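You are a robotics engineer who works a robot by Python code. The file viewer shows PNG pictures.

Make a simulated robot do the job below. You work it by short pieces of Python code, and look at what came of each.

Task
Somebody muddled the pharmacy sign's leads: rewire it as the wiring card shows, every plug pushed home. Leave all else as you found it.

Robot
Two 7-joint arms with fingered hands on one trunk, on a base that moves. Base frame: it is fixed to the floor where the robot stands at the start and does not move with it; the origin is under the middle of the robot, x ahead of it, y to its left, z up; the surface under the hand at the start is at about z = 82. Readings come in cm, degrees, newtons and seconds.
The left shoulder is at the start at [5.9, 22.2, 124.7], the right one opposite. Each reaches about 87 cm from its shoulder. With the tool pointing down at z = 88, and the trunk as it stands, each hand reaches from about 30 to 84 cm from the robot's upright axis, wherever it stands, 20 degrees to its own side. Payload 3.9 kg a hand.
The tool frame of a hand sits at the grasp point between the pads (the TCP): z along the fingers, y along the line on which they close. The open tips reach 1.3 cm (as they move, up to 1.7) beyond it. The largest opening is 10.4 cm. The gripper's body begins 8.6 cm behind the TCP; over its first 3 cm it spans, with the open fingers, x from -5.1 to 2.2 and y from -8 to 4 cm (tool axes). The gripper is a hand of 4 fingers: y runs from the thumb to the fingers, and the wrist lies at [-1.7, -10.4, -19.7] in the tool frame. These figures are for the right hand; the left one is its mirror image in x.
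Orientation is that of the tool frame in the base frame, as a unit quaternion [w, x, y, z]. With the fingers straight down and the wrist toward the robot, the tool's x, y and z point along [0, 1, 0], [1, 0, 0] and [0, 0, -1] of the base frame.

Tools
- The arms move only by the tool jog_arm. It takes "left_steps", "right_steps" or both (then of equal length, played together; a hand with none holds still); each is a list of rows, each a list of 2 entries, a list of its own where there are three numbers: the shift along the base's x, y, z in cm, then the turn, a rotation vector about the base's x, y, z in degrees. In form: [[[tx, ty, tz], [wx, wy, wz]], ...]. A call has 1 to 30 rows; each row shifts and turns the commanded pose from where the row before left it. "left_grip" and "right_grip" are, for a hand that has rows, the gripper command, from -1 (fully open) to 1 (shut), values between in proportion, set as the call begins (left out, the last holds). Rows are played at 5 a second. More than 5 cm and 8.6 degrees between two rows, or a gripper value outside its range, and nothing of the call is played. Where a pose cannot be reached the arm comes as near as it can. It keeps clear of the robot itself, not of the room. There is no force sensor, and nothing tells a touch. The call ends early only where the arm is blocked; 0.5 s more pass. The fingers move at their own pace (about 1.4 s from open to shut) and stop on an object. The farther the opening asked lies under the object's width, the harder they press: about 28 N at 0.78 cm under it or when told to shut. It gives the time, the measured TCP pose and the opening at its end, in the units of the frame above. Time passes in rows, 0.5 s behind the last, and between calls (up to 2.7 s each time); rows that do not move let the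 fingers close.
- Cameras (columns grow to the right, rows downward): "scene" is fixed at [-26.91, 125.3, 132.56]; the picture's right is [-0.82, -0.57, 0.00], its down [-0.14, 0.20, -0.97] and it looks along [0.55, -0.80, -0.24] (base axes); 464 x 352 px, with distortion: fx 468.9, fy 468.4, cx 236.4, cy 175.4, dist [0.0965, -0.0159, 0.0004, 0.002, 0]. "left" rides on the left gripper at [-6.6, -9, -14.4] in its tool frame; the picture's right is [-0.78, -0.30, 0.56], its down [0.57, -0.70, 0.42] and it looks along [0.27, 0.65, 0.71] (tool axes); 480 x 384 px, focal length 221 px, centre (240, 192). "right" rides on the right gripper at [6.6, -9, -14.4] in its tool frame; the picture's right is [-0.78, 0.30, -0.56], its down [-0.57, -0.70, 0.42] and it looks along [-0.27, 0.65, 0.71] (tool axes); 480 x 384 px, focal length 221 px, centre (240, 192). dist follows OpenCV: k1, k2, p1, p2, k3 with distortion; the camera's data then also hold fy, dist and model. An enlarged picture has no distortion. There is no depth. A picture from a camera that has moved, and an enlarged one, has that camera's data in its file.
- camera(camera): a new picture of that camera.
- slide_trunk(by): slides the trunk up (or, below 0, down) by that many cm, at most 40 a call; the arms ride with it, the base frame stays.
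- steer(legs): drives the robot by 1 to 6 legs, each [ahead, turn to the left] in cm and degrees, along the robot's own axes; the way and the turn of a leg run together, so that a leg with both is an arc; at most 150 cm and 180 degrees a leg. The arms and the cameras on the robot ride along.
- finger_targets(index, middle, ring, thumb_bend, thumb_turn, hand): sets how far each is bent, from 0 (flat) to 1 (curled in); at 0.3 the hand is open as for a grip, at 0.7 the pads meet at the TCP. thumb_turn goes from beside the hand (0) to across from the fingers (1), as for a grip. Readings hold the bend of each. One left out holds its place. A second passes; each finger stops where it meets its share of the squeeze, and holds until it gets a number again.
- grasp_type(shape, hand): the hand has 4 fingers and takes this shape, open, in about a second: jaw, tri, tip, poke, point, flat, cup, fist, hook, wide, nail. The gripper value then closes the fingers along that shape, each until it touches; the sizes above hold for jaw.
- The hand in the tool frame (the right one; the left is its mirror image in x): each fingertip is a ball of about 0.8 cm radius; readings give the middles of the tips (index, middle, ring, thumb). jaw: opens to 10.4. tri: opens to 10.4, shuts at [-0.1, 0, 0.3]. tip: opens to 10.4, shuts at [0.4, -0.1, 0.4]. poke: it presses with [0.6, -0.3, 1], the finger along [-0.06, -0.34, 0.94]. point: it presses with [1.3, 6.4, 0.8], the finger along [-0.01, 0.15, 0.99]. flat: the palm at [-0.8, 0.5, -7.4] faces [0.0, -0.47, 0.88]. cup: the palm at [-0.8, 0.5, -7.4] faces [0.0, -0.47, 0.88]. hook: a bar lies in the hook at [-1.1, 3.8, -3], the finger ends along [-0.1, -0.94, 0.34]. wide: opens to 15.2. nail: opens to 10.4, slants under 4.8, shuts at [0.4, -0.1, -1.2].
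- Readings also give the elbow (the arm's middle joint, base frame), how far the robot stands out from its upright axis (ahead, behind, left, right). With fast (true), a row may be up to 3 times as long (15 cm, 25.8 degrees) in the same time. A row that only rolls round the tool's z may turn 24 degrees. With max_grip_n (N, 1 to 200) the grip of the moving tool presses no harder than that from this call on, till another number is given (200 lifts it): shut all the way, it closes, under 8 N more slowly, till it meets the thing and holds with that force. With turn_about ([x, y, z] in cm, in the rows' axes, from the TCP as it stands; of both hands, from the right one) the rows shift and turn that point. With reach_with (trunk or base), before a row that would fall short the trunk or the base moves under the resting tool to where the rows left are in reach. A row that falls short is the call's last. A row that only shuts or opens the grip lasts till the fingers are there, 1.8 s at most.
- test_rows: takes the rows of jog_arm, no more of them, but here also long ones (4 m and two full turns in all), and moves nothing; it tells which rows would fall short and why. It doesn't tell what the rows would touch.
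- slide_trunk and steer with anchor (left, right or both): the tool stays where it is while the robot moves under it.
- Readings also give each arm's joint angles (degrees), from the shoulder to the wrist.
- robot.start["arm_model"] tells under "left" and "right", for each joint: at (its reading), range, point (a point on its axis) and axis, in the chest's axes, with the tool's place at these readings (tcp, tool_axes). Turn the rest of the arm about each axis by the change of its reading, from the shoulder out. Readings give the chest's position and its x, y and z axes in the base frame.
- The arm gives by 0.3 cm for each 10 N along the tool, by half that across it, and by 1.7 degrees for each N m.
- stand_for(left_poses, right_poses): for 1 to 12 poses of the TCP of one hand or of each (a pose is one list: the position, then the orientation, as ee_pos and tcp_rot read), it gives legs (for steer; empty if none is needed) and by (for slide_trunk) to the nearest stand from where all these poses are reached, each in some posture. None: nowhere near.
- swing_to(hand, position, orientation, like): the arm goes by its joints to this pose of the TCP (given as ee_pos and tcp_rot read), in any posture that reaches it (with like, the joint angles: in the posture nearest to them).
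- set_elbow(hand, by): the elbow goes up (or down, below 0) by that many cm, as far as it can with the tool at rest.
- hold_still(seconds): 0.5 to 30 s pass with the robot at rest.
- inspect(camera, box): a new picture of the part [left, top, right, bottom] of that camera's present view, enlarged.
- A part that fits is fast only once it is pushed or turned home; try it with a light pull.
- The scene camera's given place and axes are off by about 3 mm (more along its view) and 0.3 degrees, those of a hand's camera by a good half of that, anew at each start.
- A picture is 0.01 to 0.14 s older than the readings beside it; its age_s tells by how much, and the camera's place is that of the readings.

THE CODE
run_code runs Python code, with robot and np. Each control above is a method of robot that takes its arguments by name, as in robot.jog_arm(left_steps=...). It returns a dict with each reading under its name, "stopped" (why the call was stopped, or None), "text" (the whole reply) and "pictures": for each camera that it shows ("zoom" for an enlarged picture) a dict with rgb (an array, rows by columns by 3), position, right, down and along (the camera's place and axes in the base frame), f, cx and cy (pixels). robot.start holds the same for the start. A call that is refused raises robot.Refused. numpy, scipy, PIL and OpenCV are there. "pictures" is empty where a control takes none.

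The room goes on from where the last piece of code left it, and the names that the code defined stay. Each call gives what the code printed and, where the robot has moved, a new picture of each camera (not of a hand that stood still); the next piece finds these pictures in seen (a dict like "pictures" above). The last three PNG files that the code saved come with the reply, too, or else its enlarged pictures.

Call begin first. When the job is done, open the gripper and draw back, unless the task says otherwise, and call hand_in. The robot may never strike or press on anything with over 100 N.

Request:
begin()

```text
The code runs in /workdir/runs/start0.
clock: 0.0
left_ee_pos: [37.09, 23.41, 107.3]
left_tcp_rot: [-0.001, 0.706, 0.708, -0.001]
left_width: 10.37
left_shape: jaw
left_bend: [0.3, 0.3, 0.3, 0.3, 0.98]
left_fingertips: [[-1.21, 5.83, 0.31], [1.14, 5.91, 0.39], [3.53, 5.99, -0.02], [-0.01, -5.96, 0.11]]
left_joint angles: [-31.6, 90.6, 41.1, 143.5, -106.9, 68.8, -130.2]
left_elbow: [4.55, 51.21, 126.86]
right_ee_pos: [48.13, -9.71, 108.67]
right_tcp_rot: [-0.001, 0.707, 0.707, 0.0]
right_width: 10.35
right_shape: jaw
right_bend: [0.3, 0.3, 0.3, 0.3, 0.98]
right_fingertips: [[1.19, 5.92, 0.23], [-1.1, 6.06, 0.43], [-3.48, 5.88, -0.01], [0.02, -6.0, 0.12]]
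right_joint angles: [44.2, 50.7, -24.8, 125.2, -133.8, 102.4, -125.8]
right_elbow: [27.89, -41.17, 114.05]
trunk travel left (down, up): [-69.7, 24.3]
robot x, y, heading: [-0.25, -0.52, -0.0]
stands out: [55.9, 23.5, 58.3, 48.8]
chest position: [0.03, -0.09, 124.33]
chest axes: [[1.0, 0.0, -0.0001], [0.0, 1.0, -0.0001], [0.0001, 0.0001, 1.0]]
at 0 s; pictures: scene, right, left
```

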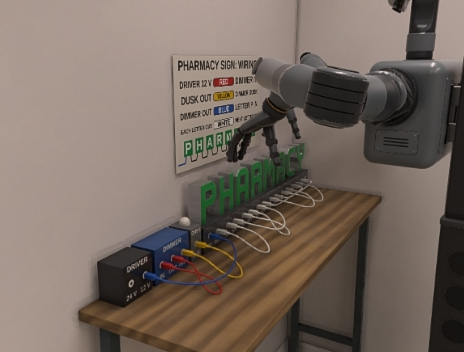

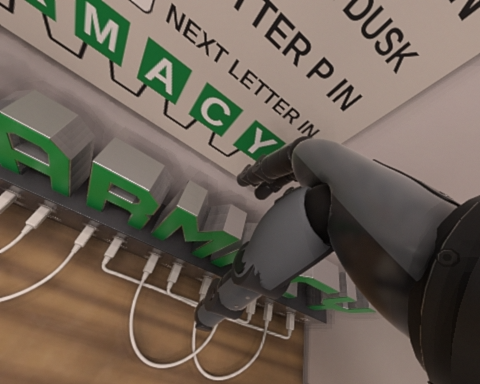

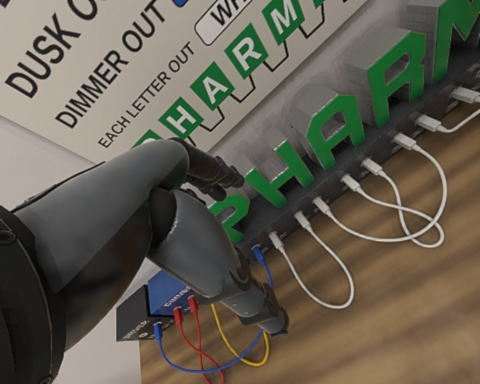

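```python
import numpy as np, cv2, time
from PIL import Image
print(robot.start.keys())
print(robot.start["arm_model"])
for k,v in robot.start["pictures"].items():
    print(k,{a:b for a,b in v.items() if a!='rgb'})
def save(p,name):
    Image.fromarray(np.asarray(p['rgb']).astype(np.uint8)).save(name)
r=robot.inspect(camera="scene",box=[160,45,290,180]); save(r['pictures']['zoom'],'a.png')
print({a:b for a,b in r['pictures']['zoom'].items() if a!='rgb'}, r['pictures']['zoom']['rgb'].shape)
r=robot.inspect(camera="scene",box=[90,200,250,320]); save(r['pictures']['zoom'],'b.png')
r=robot.inspect(camera="scene",box=[195,140,335,260]); save(r['pictures']['zoom'],'c.png')
```

```text
dict_keys(['stopped', 'text', 'clock', 'left_ee_pos', 'left_tcp_rot', 'left_width', 'left_shape', 'left_bend', 'left_fingertips', 'left_joint angles', 'left_elbow', 'right_ee_pos', 'right_tcp_rot', 'right_width', 'right_shape', 'right_bend', 'right_fingertips', 'right_joint angles', 'right_elbow', 'trunk travel left (down, up)', 'robot x, y, heading', 'stands out', 'chest position', 'chest axes', 'pictures', 'arm_model'])
{'left': {'at': [-31.62, 90.59, 41.09, 143.49, -106.86, 68.77, -130.2], 'range': [[-66.0, 170.0], [-23.0, 147.0], [-147.0, 147.0], [2.0, 144.0], [-164.0, 164.0], [-115.0, 115.0], [-172.0, 172.0]], 'point': [[6.98, 15.35, 0.01], [5.91, 22.21, 0.3], [4.61, 30.77, 0.74], [4.47, 51.17, 2.34], [14.15, 45.49, 3.67], [26.59, 25.02, 2.53], [29.9, 25.02, -1.87]], 'axis': [[0.0, -0.9553, -0.2956], [0.8516, 0.1549, -0.5007], [0.1498, -0.9874, -0.0508], [0.1813, 0.0779, -0.9803], [-0.6987, 0.7118, -0.0726], [0.6098, 0.6455, 0.4598], [-0.6018, -0.0005, 0.7987]], 'slides': [False, False, False, False, False, False, False], 'tcp': [37.03, 23.35, -17.13], 'tool_axes': [[-0.0003, 1.0, 0.0003],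 [1.0, 0.0003, -0.0001], [-0.0001, 0.0003, -1.0]]}, 'right': {'at': [44.23, 50.72, -24.84, 125.23, -133.77, 102.36, -125.81], 'range': [[-66.0, 170.0], [-23.0, 147.0], [-147.0, 147.0], [2.0, 144.0], [-164.0, 164.0], [-115.0, 115.0], [-172.0, 172.0]], 'point': [[6.98, -15.36, 0.01], [8.42, -22.14, 0.56], [13.46, -28.25, -2.97], [27.65, -41.1, -10.19], [34.04, -33.36, -4.98], [37.65, -11.4, 3.95], [40.96, -11.4, -0.45]], 'axis': [[0.0, -0.9554, 0.2955], [-0.7164, -0.2061, -0.6666], [0.5816, -0.7042, -0.4073], [-0.0488, -0.53, 0.8466], [0.3278, 0.7921, 0.5148], [-0.6475, 0.5852, -0.4881], [0.6019, -0.0002, -0.7986]], 'slides': [False, False, False, False, False, False, False], 'tcp': [48.1, -9.72, -15.71], 'tool_axes': [[0.0002, 1.0, 0.0], [1.0, -0.0002, 0.0], [0.0, 0.0, -1.0]]}}
scene {'position': array([-26.91, 125.3 , 132.56]), 'right': array([-0.8229, -0.5682,  0.    ]), 'down': array([-0.1353,  0.1959, -0.9713]), 'along': array([ 0.5519, -0.7992, -0.2381]), 'f': 468.9, 'cx': 236.4, 'cy': 175.4, 'fy': 468.4, 'dist': array([ 0.0965, -0.0159,  0.0004,  0.002 ,  0.    ]), 'model': 'radial', 'age_s': 0.118}
right {'position': array([ 39.13,  -3.02, 123.18]), 'right': array([ 0.2958, -0.7761,  0.557 ]), 'down': array([-0.7017, -0.5722, -0.4245]), 'along': array([ 0.6482, -0.2653, -0.7138]), 'f': 221.4, 'cx': 240.0, 'cy': 192.0, 'age_s': 0.118}
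left {'position': array([ 28.05,  16.77, 121.6 ]), 'right': array([-0.2963, -0.7759, -0.557 ]), 'down': array([-0.7017,  0.5725, -0.4241]), 'along': array([ 0.6479,  0.2651, -0.7141]), 'f': 221.4, 'cx': 240.0, 'cy': 192.0, 'age_s': 0.117}
{'position': array([-26.91, 125.3 , 132.56]), 'right': array([-0.8229, -0.5682,  0.    ]), 'down': array([-0.1353,  0.1959, -0.9713]), 'along': array([ 0.5519, -0.7992, -0.2381]), 'f': 1238.0, 'cx': 262.0, 'cy': 342.2, 'age_s': 0.118} (354, 464, 3)
at 0 s; pictures: a.png, b.png, c.png
```

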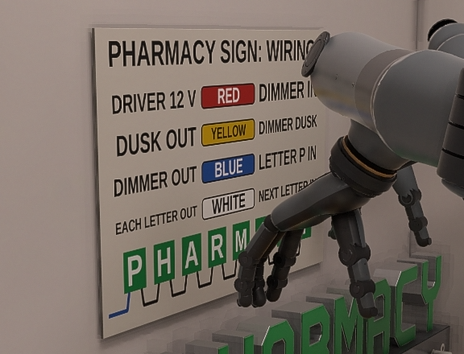

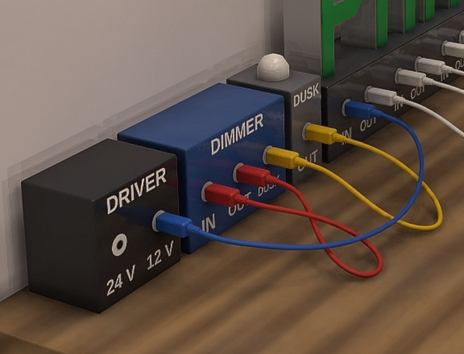

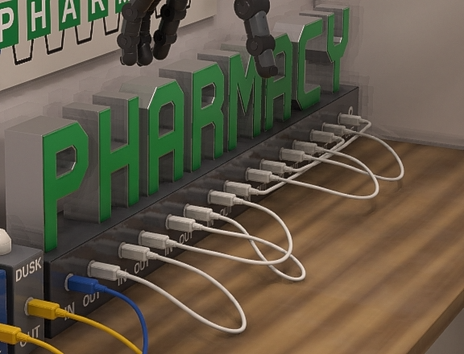

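```python
r=robot.inspect(camera="left",box=[230,60,480,330]); save(r['pictures']['zoom'],'a.png')
print(r['pictures']['zoom']['rgb'].shape)
r=robot.inspect(camera="right",box=[0,170,320,384]); save(r['pictures']['zoom'],'b.png')
r=robot.inspect(camera="scene",box=[260,160,335,220]); save(r['pictures']['zoom'],'c.png')
```

```text
(384, 480, 3)
at 0 s; pictures: a.png, b.png, c.png
```

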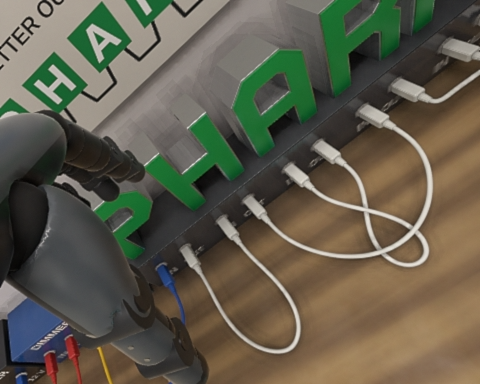

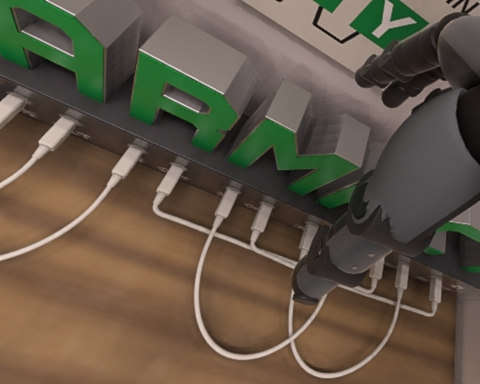

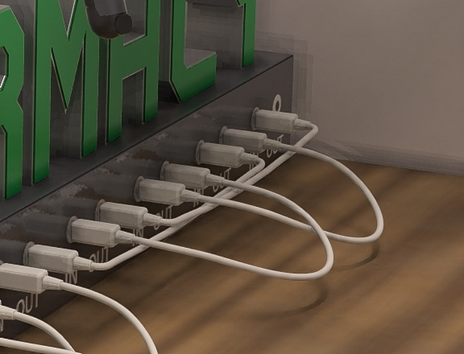

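```python
from scipy.spatial.transform import Rotation as Rot, Slerp
np.set_printoptions(precision=2,suppress=True,linewidth=160)
def ray(p,u,v):
    if 'dist' in p and p.get('dist') is not None:
        K=np.array([[p['f'],0,p['cx']],[0,p.get('fy',p['f']),p['cy']],[0,0,1]])
        x,y=cv2.undistortPoints(np.array([[[u,v]]],float),K,np.array(p['dist']))[0,0]
    else:
        x=(u-p['cx'])/p['f']; y=(v-p['cy'])/p['f']
    d=np.array(p['along'])+x*np.array(p['right'])+y*np.array(p['down'])
    return np.array(p['position'],float), d/np.linalg.norm(d)
def proj(p,X):
    X=np.atleast_2d(X)-np.array(p['position'])
    z=X@np.array(p['along']); x=X@np.array(p['right'])/z; y=X@np.array(p['down'])/z
    if 'dist' in p and p.get('dist') is not None:
        k1,k2,p1,p2,k3=p['dist']; r2=x*x+y*y; s=1+k1*r2+k2*r2*r2
        x,y=x*s+2*p1*x*y+p2*(r2+2*x*x), y*s+p1*(r2+2*y*y)+2*p2*x*y
    return np.stack([p['cx']+p['f']*x,p['cy']+p.get('fy',p['f'])*y],1).squeeze()
def tri(*obs):
    A=np.zeros((3,3));b=np.zeros(3);rs=[]
    for p,u,v in obs:
        o,d=ray(p,u,v); M=np.eye(3)-np.outer(d,d);A+=M;b+=M@o;rs.append((o,M))
    X=np.linalg.solve(A,b)
    return X,np.array([np.linalg.norm(M@(X-o)) for o,M in rs])
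def hit(p,u,v,ax,val):
    o,d=ray(p,u,v); return o+d*(val-o[ax])/d[ax]
S=robot.start['pictures']
print('blue P in',tri((S['left'],257,249),(S['scene'],210.5,235.5)))
print('driver 12',tri((S['left'],157,323),(S['scene'],145,274.5)))
print('A out',tri((S['left'],365,161),(S['right'],12,192)))
print('R in',tri((S['left'],398,137),(S['right'],49,206)))
print('table corner',hit(S['scene'],79,312,2,82),hit(S['scene'],381,197,2,82),hit(S['scene'],165,338,2,82))
for c in ['scene','left','right']:
    Image.fromarray(S[c]['rgb']).resize((S[c]['rgb'].shape[1]*2,S[c]['rgb'].shape[0]*2),Image.LANCZOS).save(c+'.png')
```

```text
blue P in (array([46.31, 31.2 , 86.54]), array([0.25, 0.25]))
driver 12 (array([43.93, 58.08, 86.69]), array([0.01, 0.01]))
A out (array([46.58,  9.35, 92.15]), array([0.89, 0.89]))
R in (array([46.26,  5.19, 93.87]), array([1.29, 1.29]))
table corner [49.93 70.96 82.  ] [ 25.85 -47.22  82.  ] [28.83 68.05 82.  ]
at 0 s; pictures: scene.png, left.png, right.png
```

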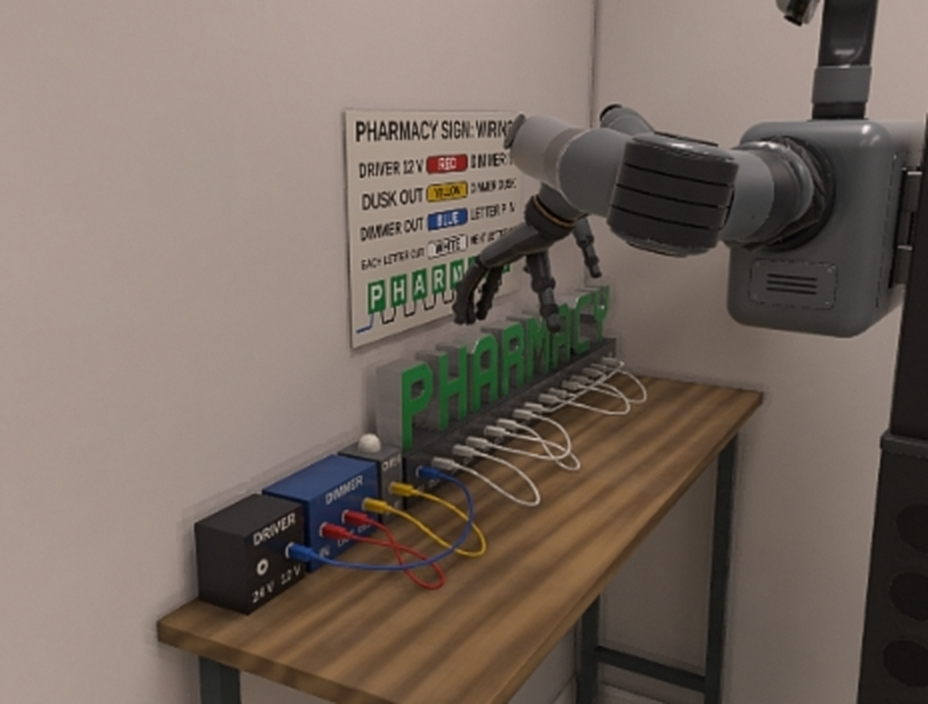

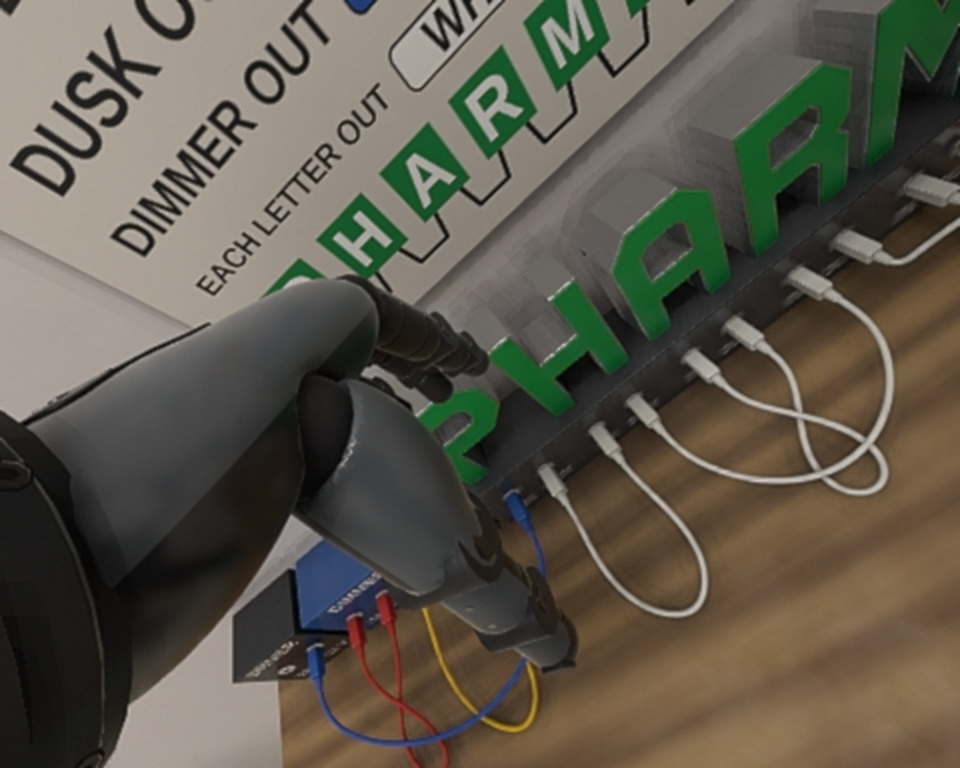

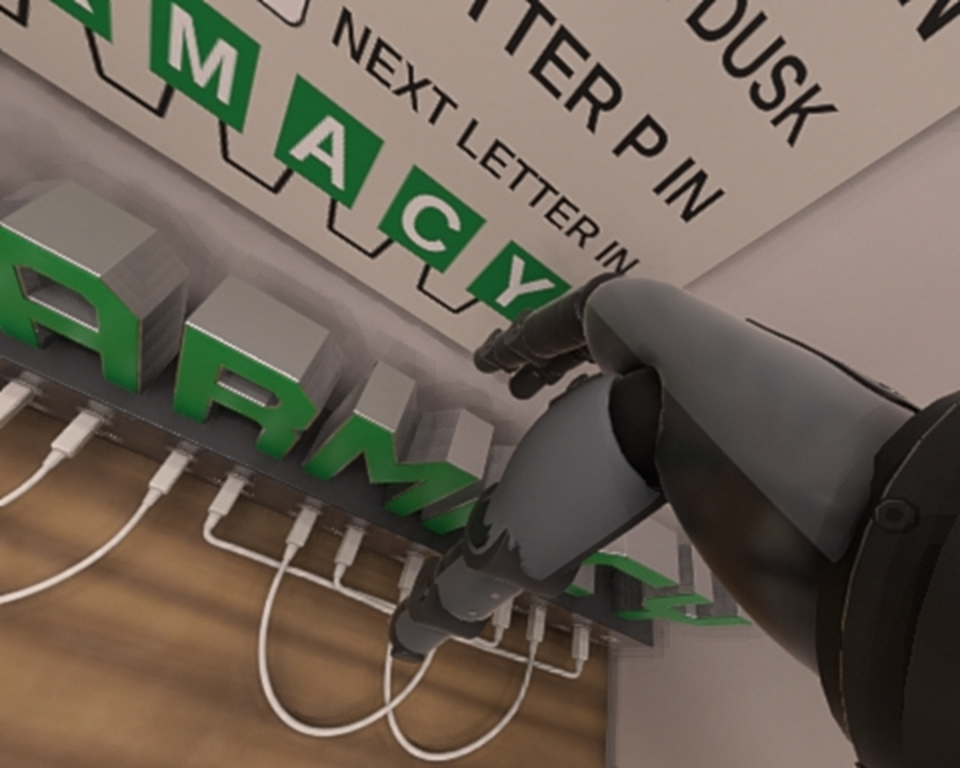

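```python
ST=dict(robot.start)
def upd(r):
    global ST
    for k,v in r.items():
        if k not in('pictures',): ST[k]=v
    if r.get('stopped'): print('STOPPED:',r['stopped'])
    return r
def q2R(q): return Rot.from_quat([q[1],q[2],q[3],q[0]])
def R2q(R):
    q=R.as_quat(); return [float(q[3]),float(q[0]),float(q[1]),float(q[2])]
def pose(h): return np.array(ST[h+'_ee_pos'],float), q2R(ST[h+'_tcp_rot'])
def mkrows(p0,R0,p1,R1,step=3.0,ang=6.0,n=None):
    d=np.array(p1)-p0; w=(R1*R0.inv()).as_rotvec(degrees=True)
    if n is None: n=int(max(1,np.ceil(np.linalg.norm(d)/step),np.ceil(np.linalg.norm(w)/ang)))
    return [[(d/n).tolist(),(w/n).tolist()] for _ in range(n)]
def goto(h,p=None,R=None,step=3.0,ang=6.0,grip=None,**kw):
    p0,R0=pose(h)
    rows=mkrows(p0,R0,p0 if p is None else p,R0 if R is None else R,step,ang)
    for i in range(0,len(rows),30):
        a={h+'_steps':rows[i:i+30]}
        if grip is not None: a[h+'_grip']=grip
        r=upd(robot.jog_arm(**a,**kw))
        if r.get('stopped'): break
    return r
def show(h):
    p,R=pose(h); print(h,p,'axes',R.as_matrix().T.round(3).tolist(),'w',ST[h+'_width'],'j',ST[h+'_joint angles'],'elb',ST[h+'_elbow'])
def snap(c):
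    return robot.camera(camera=c)['pictures'][c]
def zoom(c,box):
    return robot.inspect(camera=c,box=[int(b) for b in box])['pictures']['zoom']
def up(p,name,s=2):
    a=np.asarray(p['rgb'] if isinstance(p,dict) else p).astype(np.uint8)
    Image.fromarray(a).resize((int(a.shape[1]*s),int(a.shape[0]*s)),Image.LANCZOS).save(name)
r=goto('right',[36,-22,108.7]); print(r['text'])
```

```text
STOPPED: stopped in row 3 (right hand): the arm was blocked; the commanded pose is now the measured one
clock: 0.9
left_ee_pos: [37.06, 23.57, 107.21]
left_tcp_rot: [0.0, 0.706, 0.708, -0.001]
left_width: 10.37
left_shape: jaw
left_bend: [0.3, 0.3, 0.3, 0.3, 0.98]
left_fingertips: [[-1.21, 5.83, 0.31], [1.14, 5.91, 0.39], [3.53, 5.99, -0.02], [-0.01, -5.96, 0.11]]
left_joint angles: [-31.6, 90.6, 41.0, 143.5, -106.9, 68.7, -130.2]
left_elbow: [4.55, 51.21, 126.86]
right_ee_pos: [46.46, -10.83, 108.53]
right_tcp_rot: [0.0, 0.707, 0.707, -0.001]
right_width: 10.37
right_shape: jaw
right_bend: [0.3, 0.3, 0.3, 0.3, 0.98]
right_fingertips: [[1.19, 5.92, 0.23], [-1.1, 6.06, 0.43], [-3.48, 6.04, 0.02], [0.02, -6.0, 0.12]]
right_joint angles: [42.7, 56.3, -24.2, 129.0, -129.9, 100.3, -123.5]
right_elbow: [26.07, -43.16, 115.54]
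right joints allow a turn about the tool's z of: [310.0, -40.0]
trunk travel left (down, up): [-69.6, 24.4]
robot x, y, heading: [-0.25, -0.52, -0.0]
stands out: [54.1, 23.5, 58.5, 50.6]
chest position: [-0.08, 0.2, 124.4]
chest axes: [[1.0, 0.0002, 0.0003], [-0.0002, 1.0, -0.0019], [-0.0003, 0.0019, 1.0]]
stopped in row 3 (right hand): the arm was blocked; the commanded pose is now the measured one
at 1 s; pictures: scene, right
```

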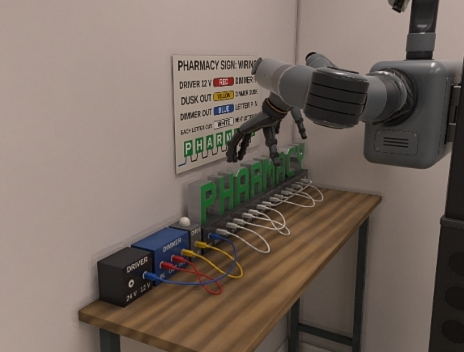

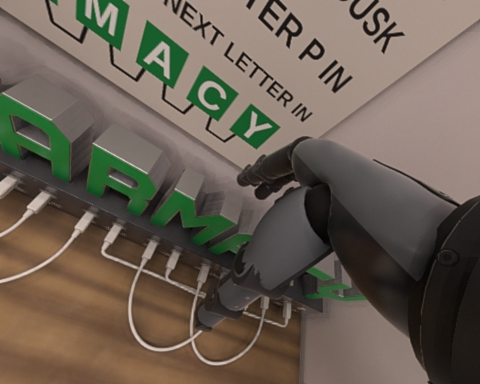

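```python
P1=dict(seen)
print(seen.keys())
AM=robot.start['arm_model']
def fk(h,q,chest=None,axes=None):
    m=AM[h]; R=np.eye(3); t=np.zeros(3); pts=[]
    for i in range(7):
        a=np.array(m['axis'][i]); a=a/np.linalg.norm(a); p=np.array(m['point'][i])
        pts.append(R@p+t)
        Ri=Rot.from_rotvec(a*np.radians(q[i]-m['at'][i])).as_matrix()
        t=R@(p-Ri@p)+t; R=R@Ri
    tcp=R@np.array(m['tcp'])+t; Rt=R@np.array(m['tool_axes']).T
    C=np.array(ST['chest position'] if chest is None else chest); A=np.array(ST['chest axes'] if axes is None else axes).T
    return C+A@tcp, Rot.from_matrix(A@Rt), np.array([C+A@p for p in pts])
for h in['left','right']:
    p,R,pts=fk(h,ST[h+'_joint angles']); print(p,ST[h+'_ee_pos'],R2q(R),pts[3],ST[h+'_elbow'])
# walls
print('wall corner',tri((S['scene'],297,130),(S['right'],305,340)))
for uv in [(297,130),(298,10)]:
    print([hit(S['scene'],*uv,0,x) for x in (54,56,58)])
print('card corner LL',tri((S['scene'],176,174),(S['left'],97,165)))
print('table back right', hit(S['right'],304,375,2,82),hit(S['right'],304,330,2,82))
t=robot.test_rows(right_steps=[[[-10,0,0],[0,0,0]]]); print(t)
z=zoom('scene',[270,130,464,352]); save(z,'a.png')
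```

```text
dict_keys(['scene', 'right', 'left'])
[ 36.95  23.51 107.21] [37.06, 23.57, 107.21] [0.000756696166385364, 0.7072100885397857, 0.7070028028873406, -0.0005956407510720247] [  4.39  51.38 126.64] [4.55, 51.21, 126.86]
[ 46.34 -10.93 108.62] [46.46, -10.83, 108.53] [0.0009687782467421135, 0.7072619610281474, 0.7069508484112171, 0.0002790734461913621] [ 26.04 -42.98 115.6 ] [26.07, -43.16, 115.54]
wall corner (array([ 44.31, -15.79, 110.13]), array([1.31, 1.31]))
[array([ 54.  , -31.82, 107.14]), array([ 56.  , -35.71, 106.51]), array([ 58.  , -39.59, 105.88])]
[array([ 54.  , -29.26, 149.06]), array([ 56.  , -33.08, 149.47]), array([ 58.  , -36.9 , 149.87])]
card corner LL (array([ 54.02,  37.48, 108.39]), array([4.48, 4.48]))
table back right [ 46.13 -46.89  82.  ] [ 54.06 -45.66  82.  ]
{'stopped': None, 'text': 'every row is in reach\nright fingertips at the last pose, as now bent (base frame): [[42.3, -9.7, 108.3], [42.4, -12.0, 108.2], [42.4, -14.4, 108.5], [30.4, -11.0, 108.4]]', 'every row is in reach': '', 'right fingertips at the last pose, as now bent (base frame)': [[42.3, -9.7, 108.3], [42.4, -12.0, 108.2], [42.4, -14.4, 108.5], [30.4, -11.0, 108.4]], 'pictures': {}}
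at 1 s; pictures: scene, a.png
```

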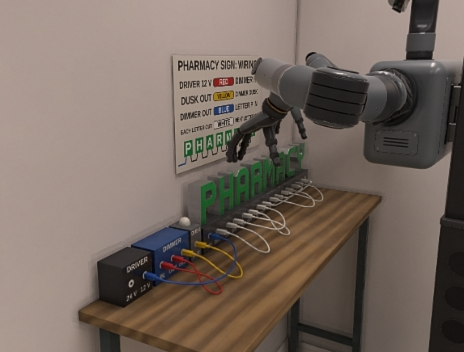

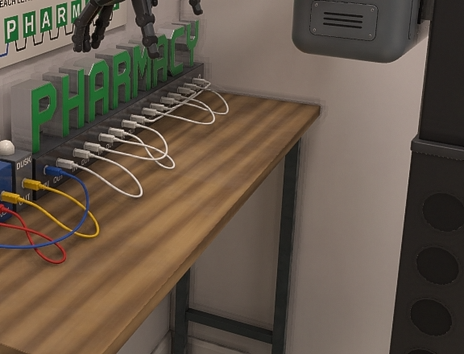

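```python
def ortho(p,ax,val,r1,r2,res=8):
    # ax=2: top view (x up, y left); ax=0: front view (z up, y left)
    a=np.arange(r1[1],r1[0],-1/res); b=np.arange(r2[1],r2[0],-1/res)
    A,B=np.meshgrid(a,b,indexing='ij')
    if ax==2: X=np.stack([A,B,np.full_like(A,val)],-1)
    elif ax==0: X=np.stack([np.full_like(A,val),B,A],-1)
    else: X=np.stack([B,np.full_like(A,val),A],-1)
    uv=proj(p,X.reshape(-1,3)).reshape(A.shape+(2,)).astype(np.float32)
    zz=((X-np.array(p['position']))@np.array(p['along']))
    im=cv2.remap(np.asarray(p['rgb']).astype(np.uint8),uv[...,0]-0.5*0,uv[...,1]-0.5*0,cv2.INTER_CUBIC)
    im[zz<0.5]=0
    return im
def grid(im,r1,r2,res,step=5,col=(0,255,255)):
    im=im.copy(); ov=im.copy()
    for a in np.arange(np.ceil(r1[0]/step)*step,r1[1],step):
        v=int(round((r1[1]-a)*res)); cv2.line(ov,(0,v),(im.shape[1],v),col,1)
    for b in np.arange(np.ceil(r2[0]/step)*step,r2[1],step):
        u=int(round((r2[1]-b)*res)); cv2.line(ov,(u,0),(u,im.shape[0]),col,1)
    im=cv2.addWeighted(ov,0.3,im,0.7,0)
    for a in np.arange(np.ceil(r1[0]/step)*step,r1[1],step):
        v=int(round((r1[1]-a)*res)); cv2.putText(im,'%g'%a,(2,v-2),0,0.4,col,1)
    for b in np.arange(np.ceil(r2[0]/step)*step,r2[1],step):
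        u=int(round((r2[1]-b)*res)); cv2.putText(im,'%g'%b,(u+2,12),0,0.4,col,1)
    return im
r1=(15,70); r2=(-60,80)
ims=[grid(ortho(p,2,82,r1,r2,7),r1,r2,7,10) for p in (S['scene'],S['left'],P1['right'])]
Image.fromarray(np.vstack(ims)).save('a.png')
```

```text
at 1 s; pictures: a.png
```

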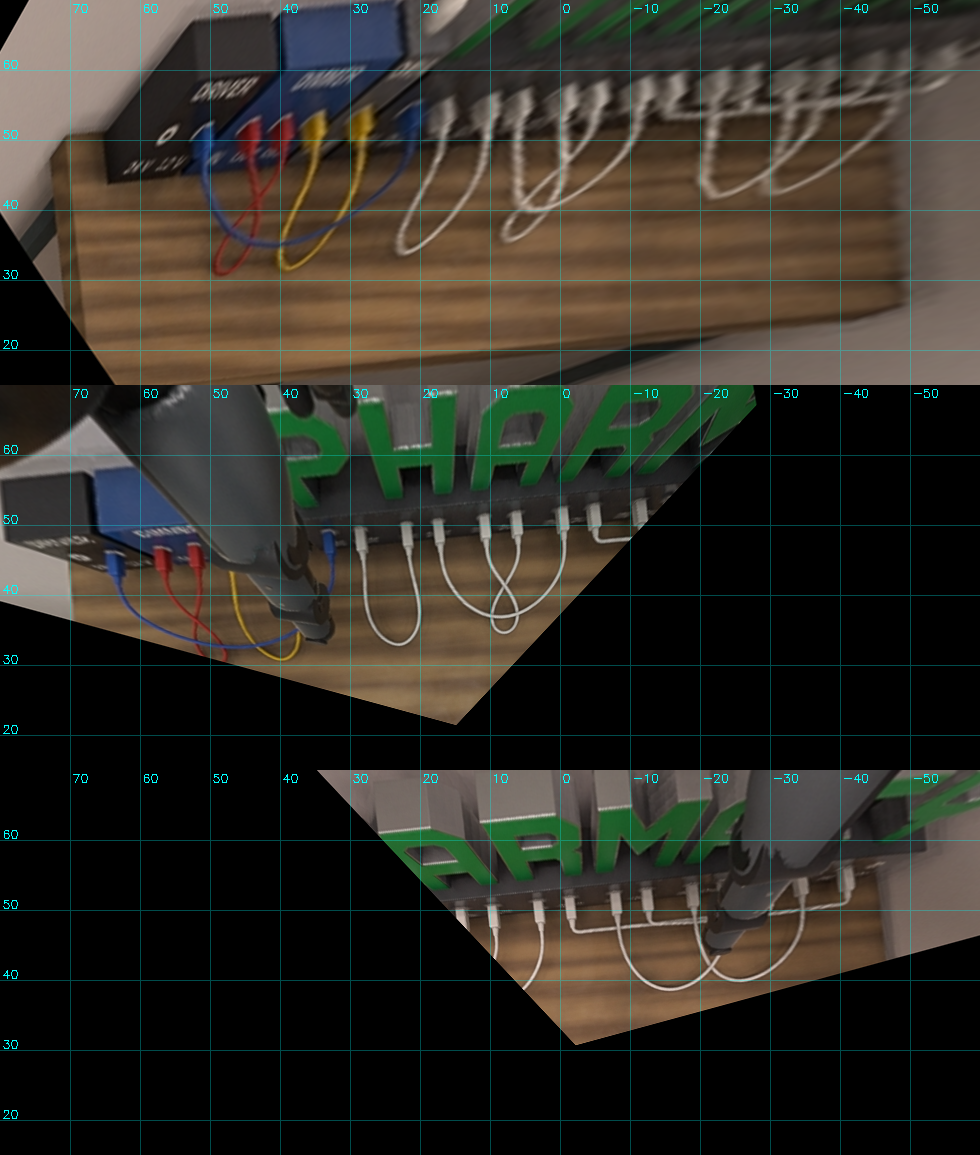

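```python
r=upd(robot.set_elbow(hand='right',by=-9)); show('right'); print(ST['stands out'])
if not r.get('stopped'):
    r=upd(robot.steer(legs=[[-14,0]])); print(r['text'])
```

```text
right [ 46.36 -10.96 108.69] axes [[-0.008, 1.0, 0.004], [1.0, 0.008, 0.001], [0.001, 0.004, -1.0]] w 10.37 j [31.7, 36.9, -11.3, 130.8, -145.8, 111.9, -139.6] elb [25.06, -37.27, 106.79]
[54.2, 23.5, 58.2, 44.9]
clock: 3.9
left_ee_pos: [22.79, 23.44, 107.18]
left_tcp_rot: [0.0, 0.705, 0.709, 0.001]
left_width: 10.37
left_shape: jaw
left_bend: [0.3, 0.3, 0.3, 0.3, 0.98]
left_fingertips: [[-1.21, 5.83, 0.31], [1.14, 5.91, 0.39], [3.53, 5.99, -0.02], [-0.01, -5.96, 0.11]]
left_joint angles: [-31.6, 90.8, 40.9, 143.5, -107.0, 68.6, -130.0]
left_elbow: [-9.59, 51.16, 127.01]
right_ee_pos: [32.25, -10.98, 108.5]
right_tcp_rot: [0.0, 0.703, 0.711, 0.002]
right_width: 10.37
right_shape: jaw
right_bend: [0.3, 0.3, 0.3, 0.3, 0.98]
right_fingertips: [[1.19, 5.92, 0.23], [-1.1, 6.06, 0.43], [-3.48, 6.04, 0.02], [0.02, -6.0, 0.12]]
right_joint angles: [31.8, 37.0, -11.5, 130.8, -145.8, 111.9, -139.5]
right_elbow: [11.04, -37.37, 106.83]
trunk travel left (down, up): [-69.7, 24.3]
robot x, y, heading: [-14.11, -0.22, 0.1]
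stands out: [54.0, 23.5, 58.3, 44.9]
chest position: [-14.2, 0.03, 124.35]
chest axes: [[1.0, 0.003, 0.0014], [-0.003, 1.0, 0.0], [-0.0014, 0.0, 1.0]]
at 4 s; pictures: scene, right, left
```

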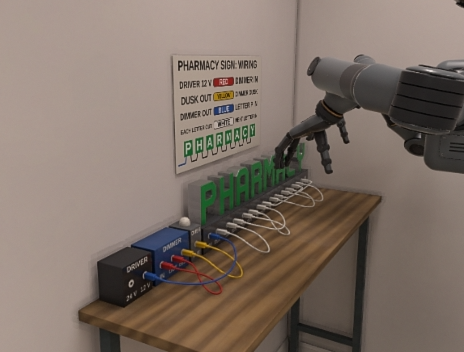

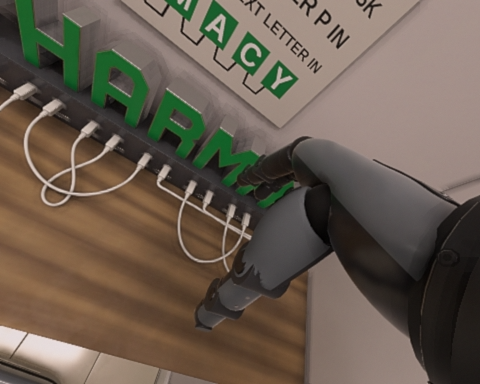

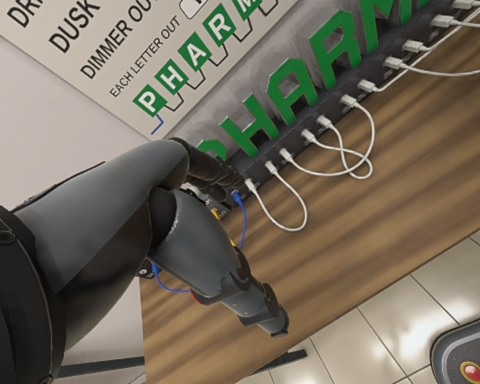

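```python
P2=dict(seen)
z=zoom('scene',[165,48,270,178]); save(z,'a.png')
r=upd(robot.grasp_type(shape='tip',hand='left')); print(r['left_bend'],r['left_fingertips'],r['left_width'])
z=zoom('scene',[265,80,365,185]); save(z,'b.png')
r=upd(robot.jog_arm(left_steps=[[[0,0,0],[0,0,0]]]*6,left_grip=0.5)); print(r['left_bend'],r['left_fingertips'],r['left_width'])
z=zoom('scene',[265,80,365,185]); save(z,'c.png')
```

```text
[0.32, 0.9, 0.92, 0.3, 0.98] [[-1.22, 5.83, 0.28], [1.11, -0.27, -4.16], [3.02, -0.69, -4.77], [-0.01, -5.96, 0.11]] 9.83
[0.6, 0.93, 0.95, 0.6, 1.0] [[-0.8, 1.98, 0.43], [1.11, -0.32, -4.62], [3.03, -0.68, -5.37], [-0.01, -2.31, 0.28]] 2.38
at 8 s; pictures: scene, left, a.png, b.png, c.png
```

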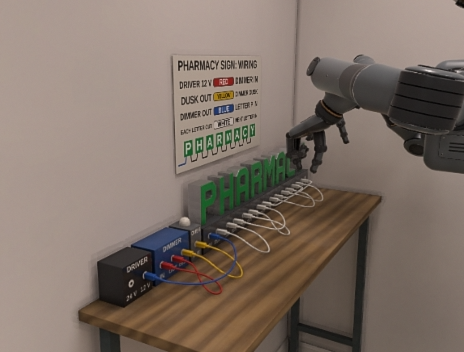

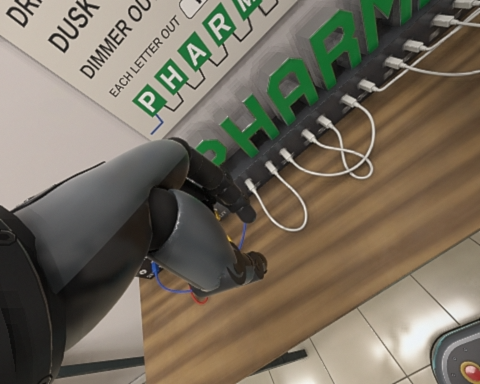

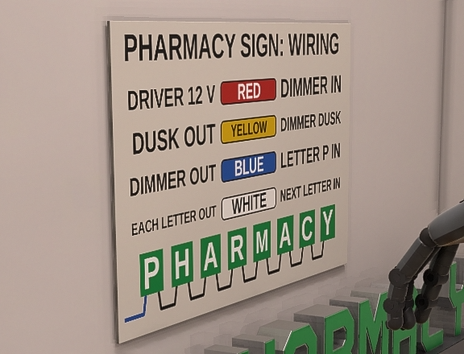

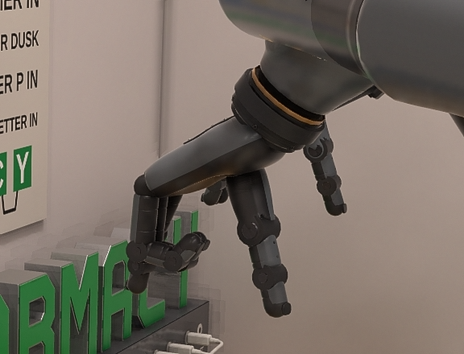

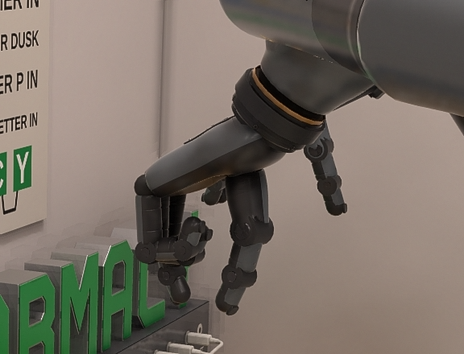

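```python
def mosaic(c,boxes):
    return [zoom(c,b) for b in boxes]
ZR=mosaic('right',[[0,65,100,145],[75,105,175,185],[150,150,250,230]])
for i,z in enumerate(ZR): up(z,'abc'[i]+'.png',2)
```

```text
at 8 s; pictures: a.png, b.png, c.png
```

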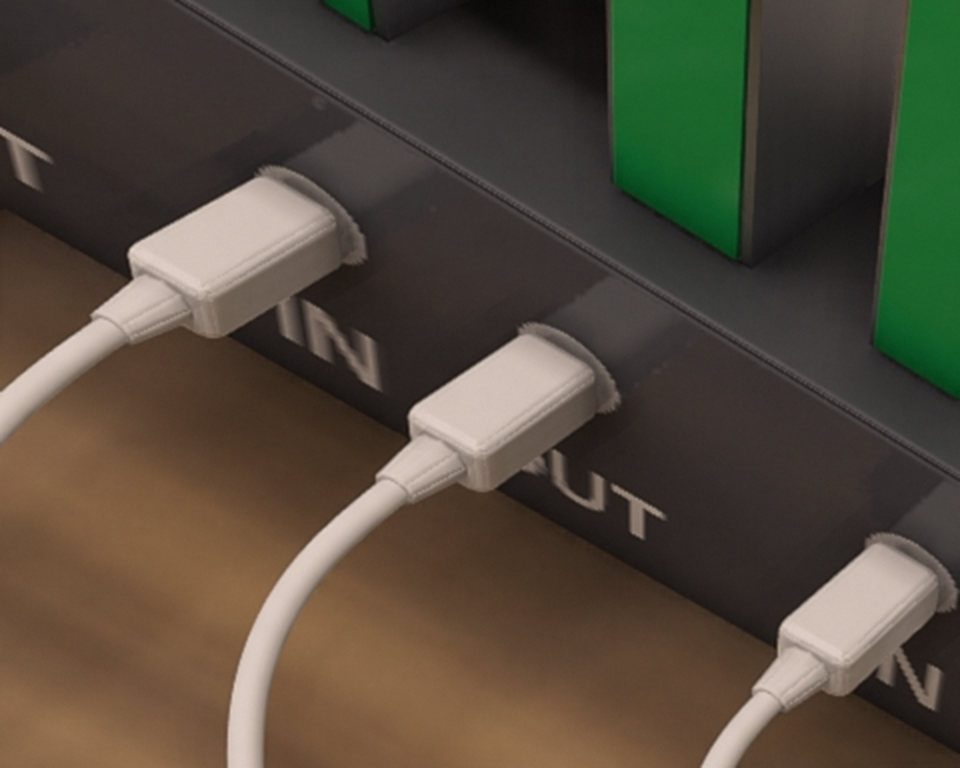

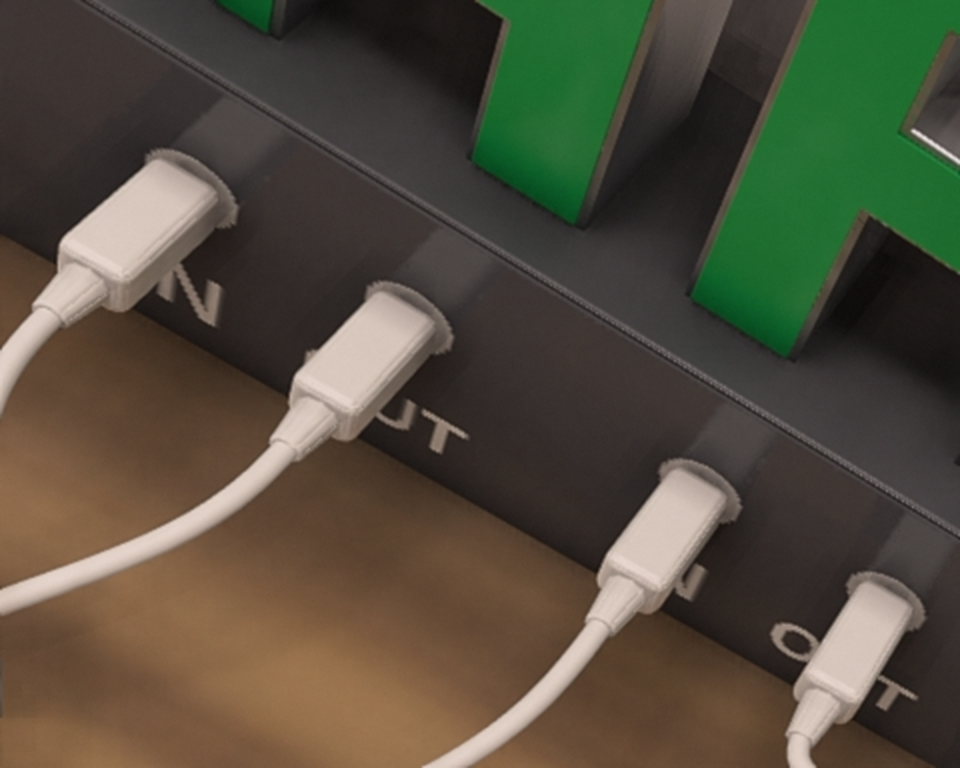

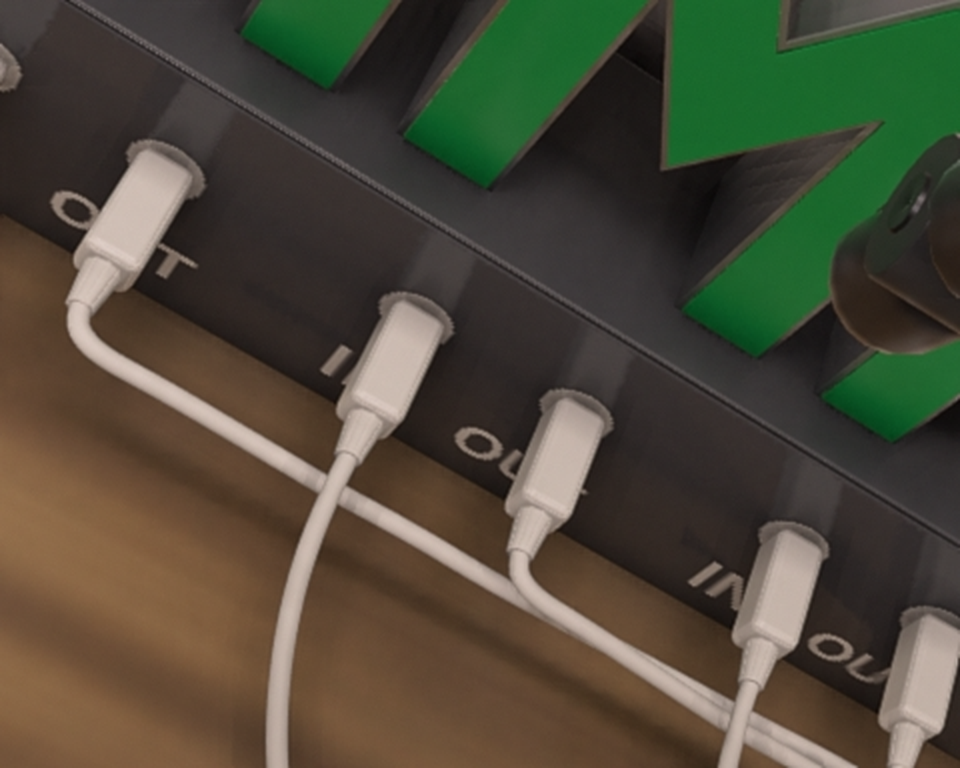

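```python
Z0=[[0,0,0],[0,0,0]]
for g in (0.7,0.8,1.0,0.5):
    r=upd(robot.jog_arm(left_steps=[Z0]*3,left_grip=g)); print(g,r['left_bend'],r['left_fingertips'],r['left_width'])
ZL=mosaic('left',[[225,130,325,210],[295,70,395,150],[370,0,470,80]])
for i,z in enumerate(ZL): up(z,'abc'[i]+'.png',2)
```

```text
0.7 [0.64, 0.93, 0.95, 0.65, 1.0] [[-0.78, 1.5, 0.47], [1.11, -0.32, -4.62], [3.03, -0.68, -5.37], [0.0, -1.62, 0.28]] 1.28
0.8 [0.7, 0.94, 0.96, 0.66, 1.0] [[-0.77, 0.91, 0.26], [1.1, -0.36, -4.68], [2.98, -0.7, -5.48], [-0.02, -0.92, 0.19]] 1.07
1.0 [0.76, 0.96, 0.99, 0.76, 1.0] [[-0.58, -1.09, -0.25], [1.11, -0.18, -5.03], [3.03, -0.66, -6.01], [0.42, 0.53, -0.33]] 0.0
0.5 [0.61, 0.93, 0.95, 0.6, 1.0] [[-0.96, 2.02, 0.35], [1.08, -0.47, -4.63], [3.0, -0.69, -5.38], [-0.06, -2.12, 0.28]] 2.64
at 13 s; pictures: scene, a.png, b.png, c.png
```

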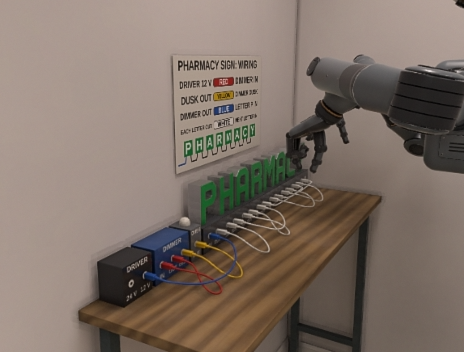

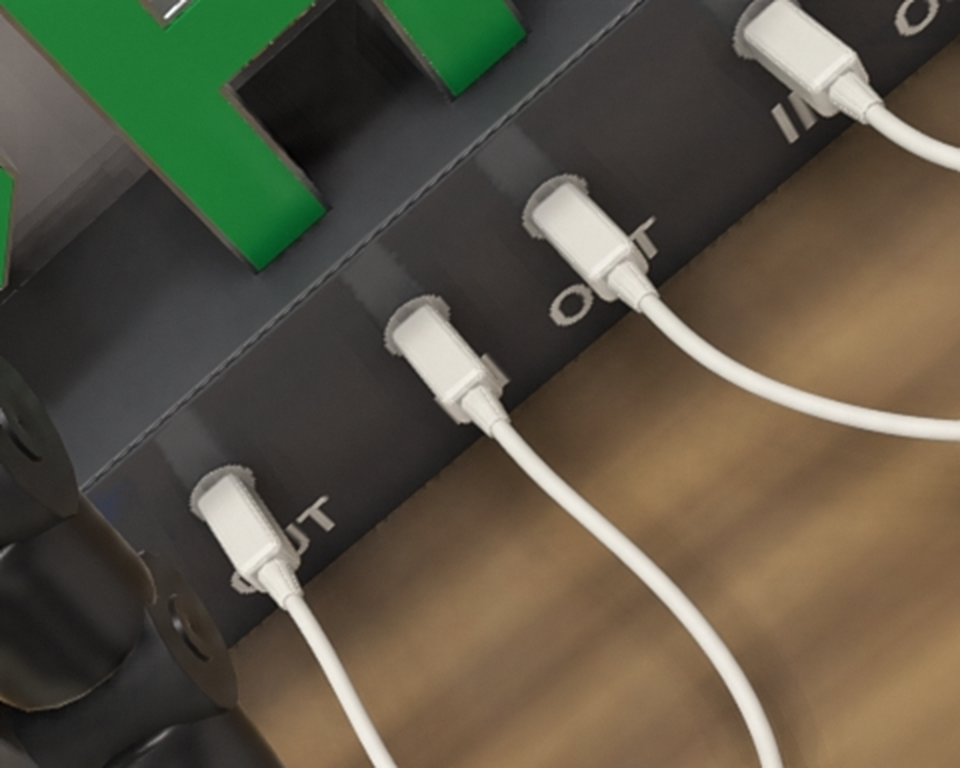

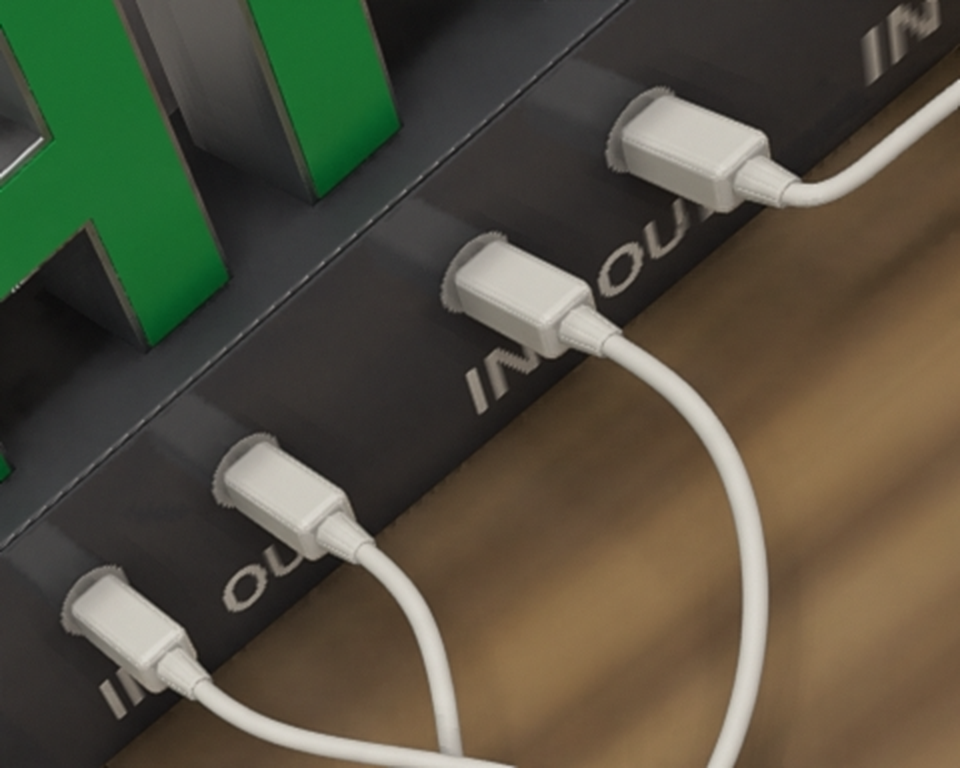

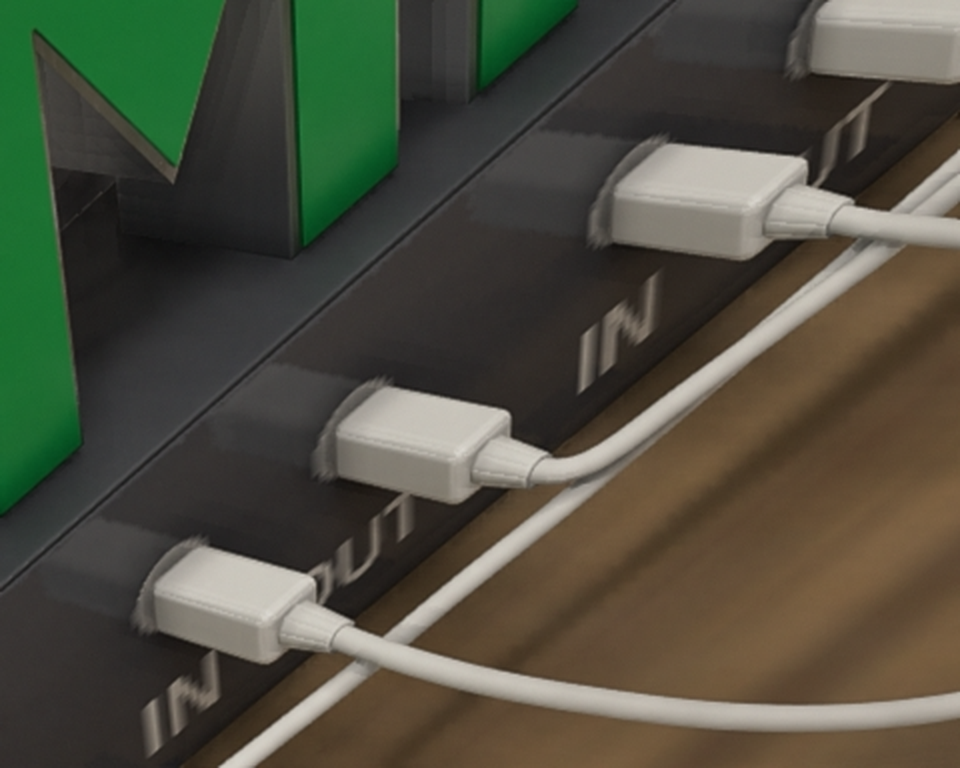

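```python
def o2(p,u,v): return (p,u/2,v/2)
T={}
T['H in']=tri(o2(ZR[0],112,329),o2(ZL[0],498,428))
T['H out']=tri(o2(ZR[0],394,487),o2(ZL[0],649,302))
T['A1 in']=tri(o2(ZR[1],51,316),o2(ZL[1],203,687))
T['A1 out']=tri(o2(ZR[1],287,449),o2(ZL[1],366,550))
T['R in']=tri(o2(ZR[1],599,627),o2(ZL[1],612,345))
T['R out']=tri(o2(ZR[2],79,308),o2(ZL[1],791,193))
T['M in']=tri(o2(ZR[2],347,459),o2(ZL[2],343,636))
T['M out']=tri(o2(ZR[2],520,551),o2(ZL[2],541,468))
T['A2 in']=tri(o2(ZR[2],752,682),o2(ZL[2],840,219))
for k,v in T.items(): print(k,v)
A=np.array([v[0] for v in T.values()]); print(np.polyfit(A[:,1],A[:,0],1),np.degrees(np.arctan(np.polyfit(A[:,1],A[:,0],1)[0])),np.linalg.norm(np.diff(A,axis=0),axis=1))
for a,b in [(o2(ZR[0],615,180),o2(ZL[0],457,95)),(o2(ZR[0],739,258),o2(ZL[0],524,33)),(o2(ZR[1],474,158),o2(ZL[1],151,345)),(o2(ZR[1],578,222),o2(ZL[1],227,280)),(o2(ZR[1],694,294),o2(ZL[1],318,198)),(o2(ZR[1],789,356),o2(ZL[1],398,126))]:
    print('letter foot',tri(a,b))
```

```text
H in (array([43.81, 21.1 , 86.43]), array([0.11, 0.11]))
H out (array([44.13, 17.06, 86.56]), array([0.15, 0.15]))
A1 in (array([44.72, 11.26, 86.59]), array([0.15, 0.15]))
A1 out (array([45.1 ,  7.28, 86.64]), array([0.17, 0.17]))
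R in (array([45.65,  1.57, 86.64]), array([0.18, 0.18]))
R out (array([46.  , -2.38, 86.73]), array([0.19, 0.19]))
M in (array([46.55, -8.08, 86.8 ]), array([0.21, 0.21]))
M out (array([ 46.93, -11.98,  86.92]), array([0.27, 0.27]))
A2 in (array([ 47.59, -17.73,  86.81]), array([0.29, 0.29]))
[-0.1 45.8] -5.526325858570089 [4.05 5.83 3.99 5.74 3.97 5.73 3.92 5.79]
letter foot (array([49.25, 17.72, 89.81]), array([0.13, 0.13]))
letter foot (array([49.54, 15.84, 89.74]), array([0.1, 0.1]))
letter foot (array([50.26,  8.02, 89.84]), array([0.14, 0.14]))
letter foot (array([50.53,  6.11, 89.76]), array([0.17, 0.17]))
letter foot (array([50.72,  3.87, 89.82]), array([0.17, 0.17]))
letter foot (array([50.85,  1.95, 89.87]), array([0.15, 0.15]))
at 13 s; pictures: none, as the robot has not moved
```

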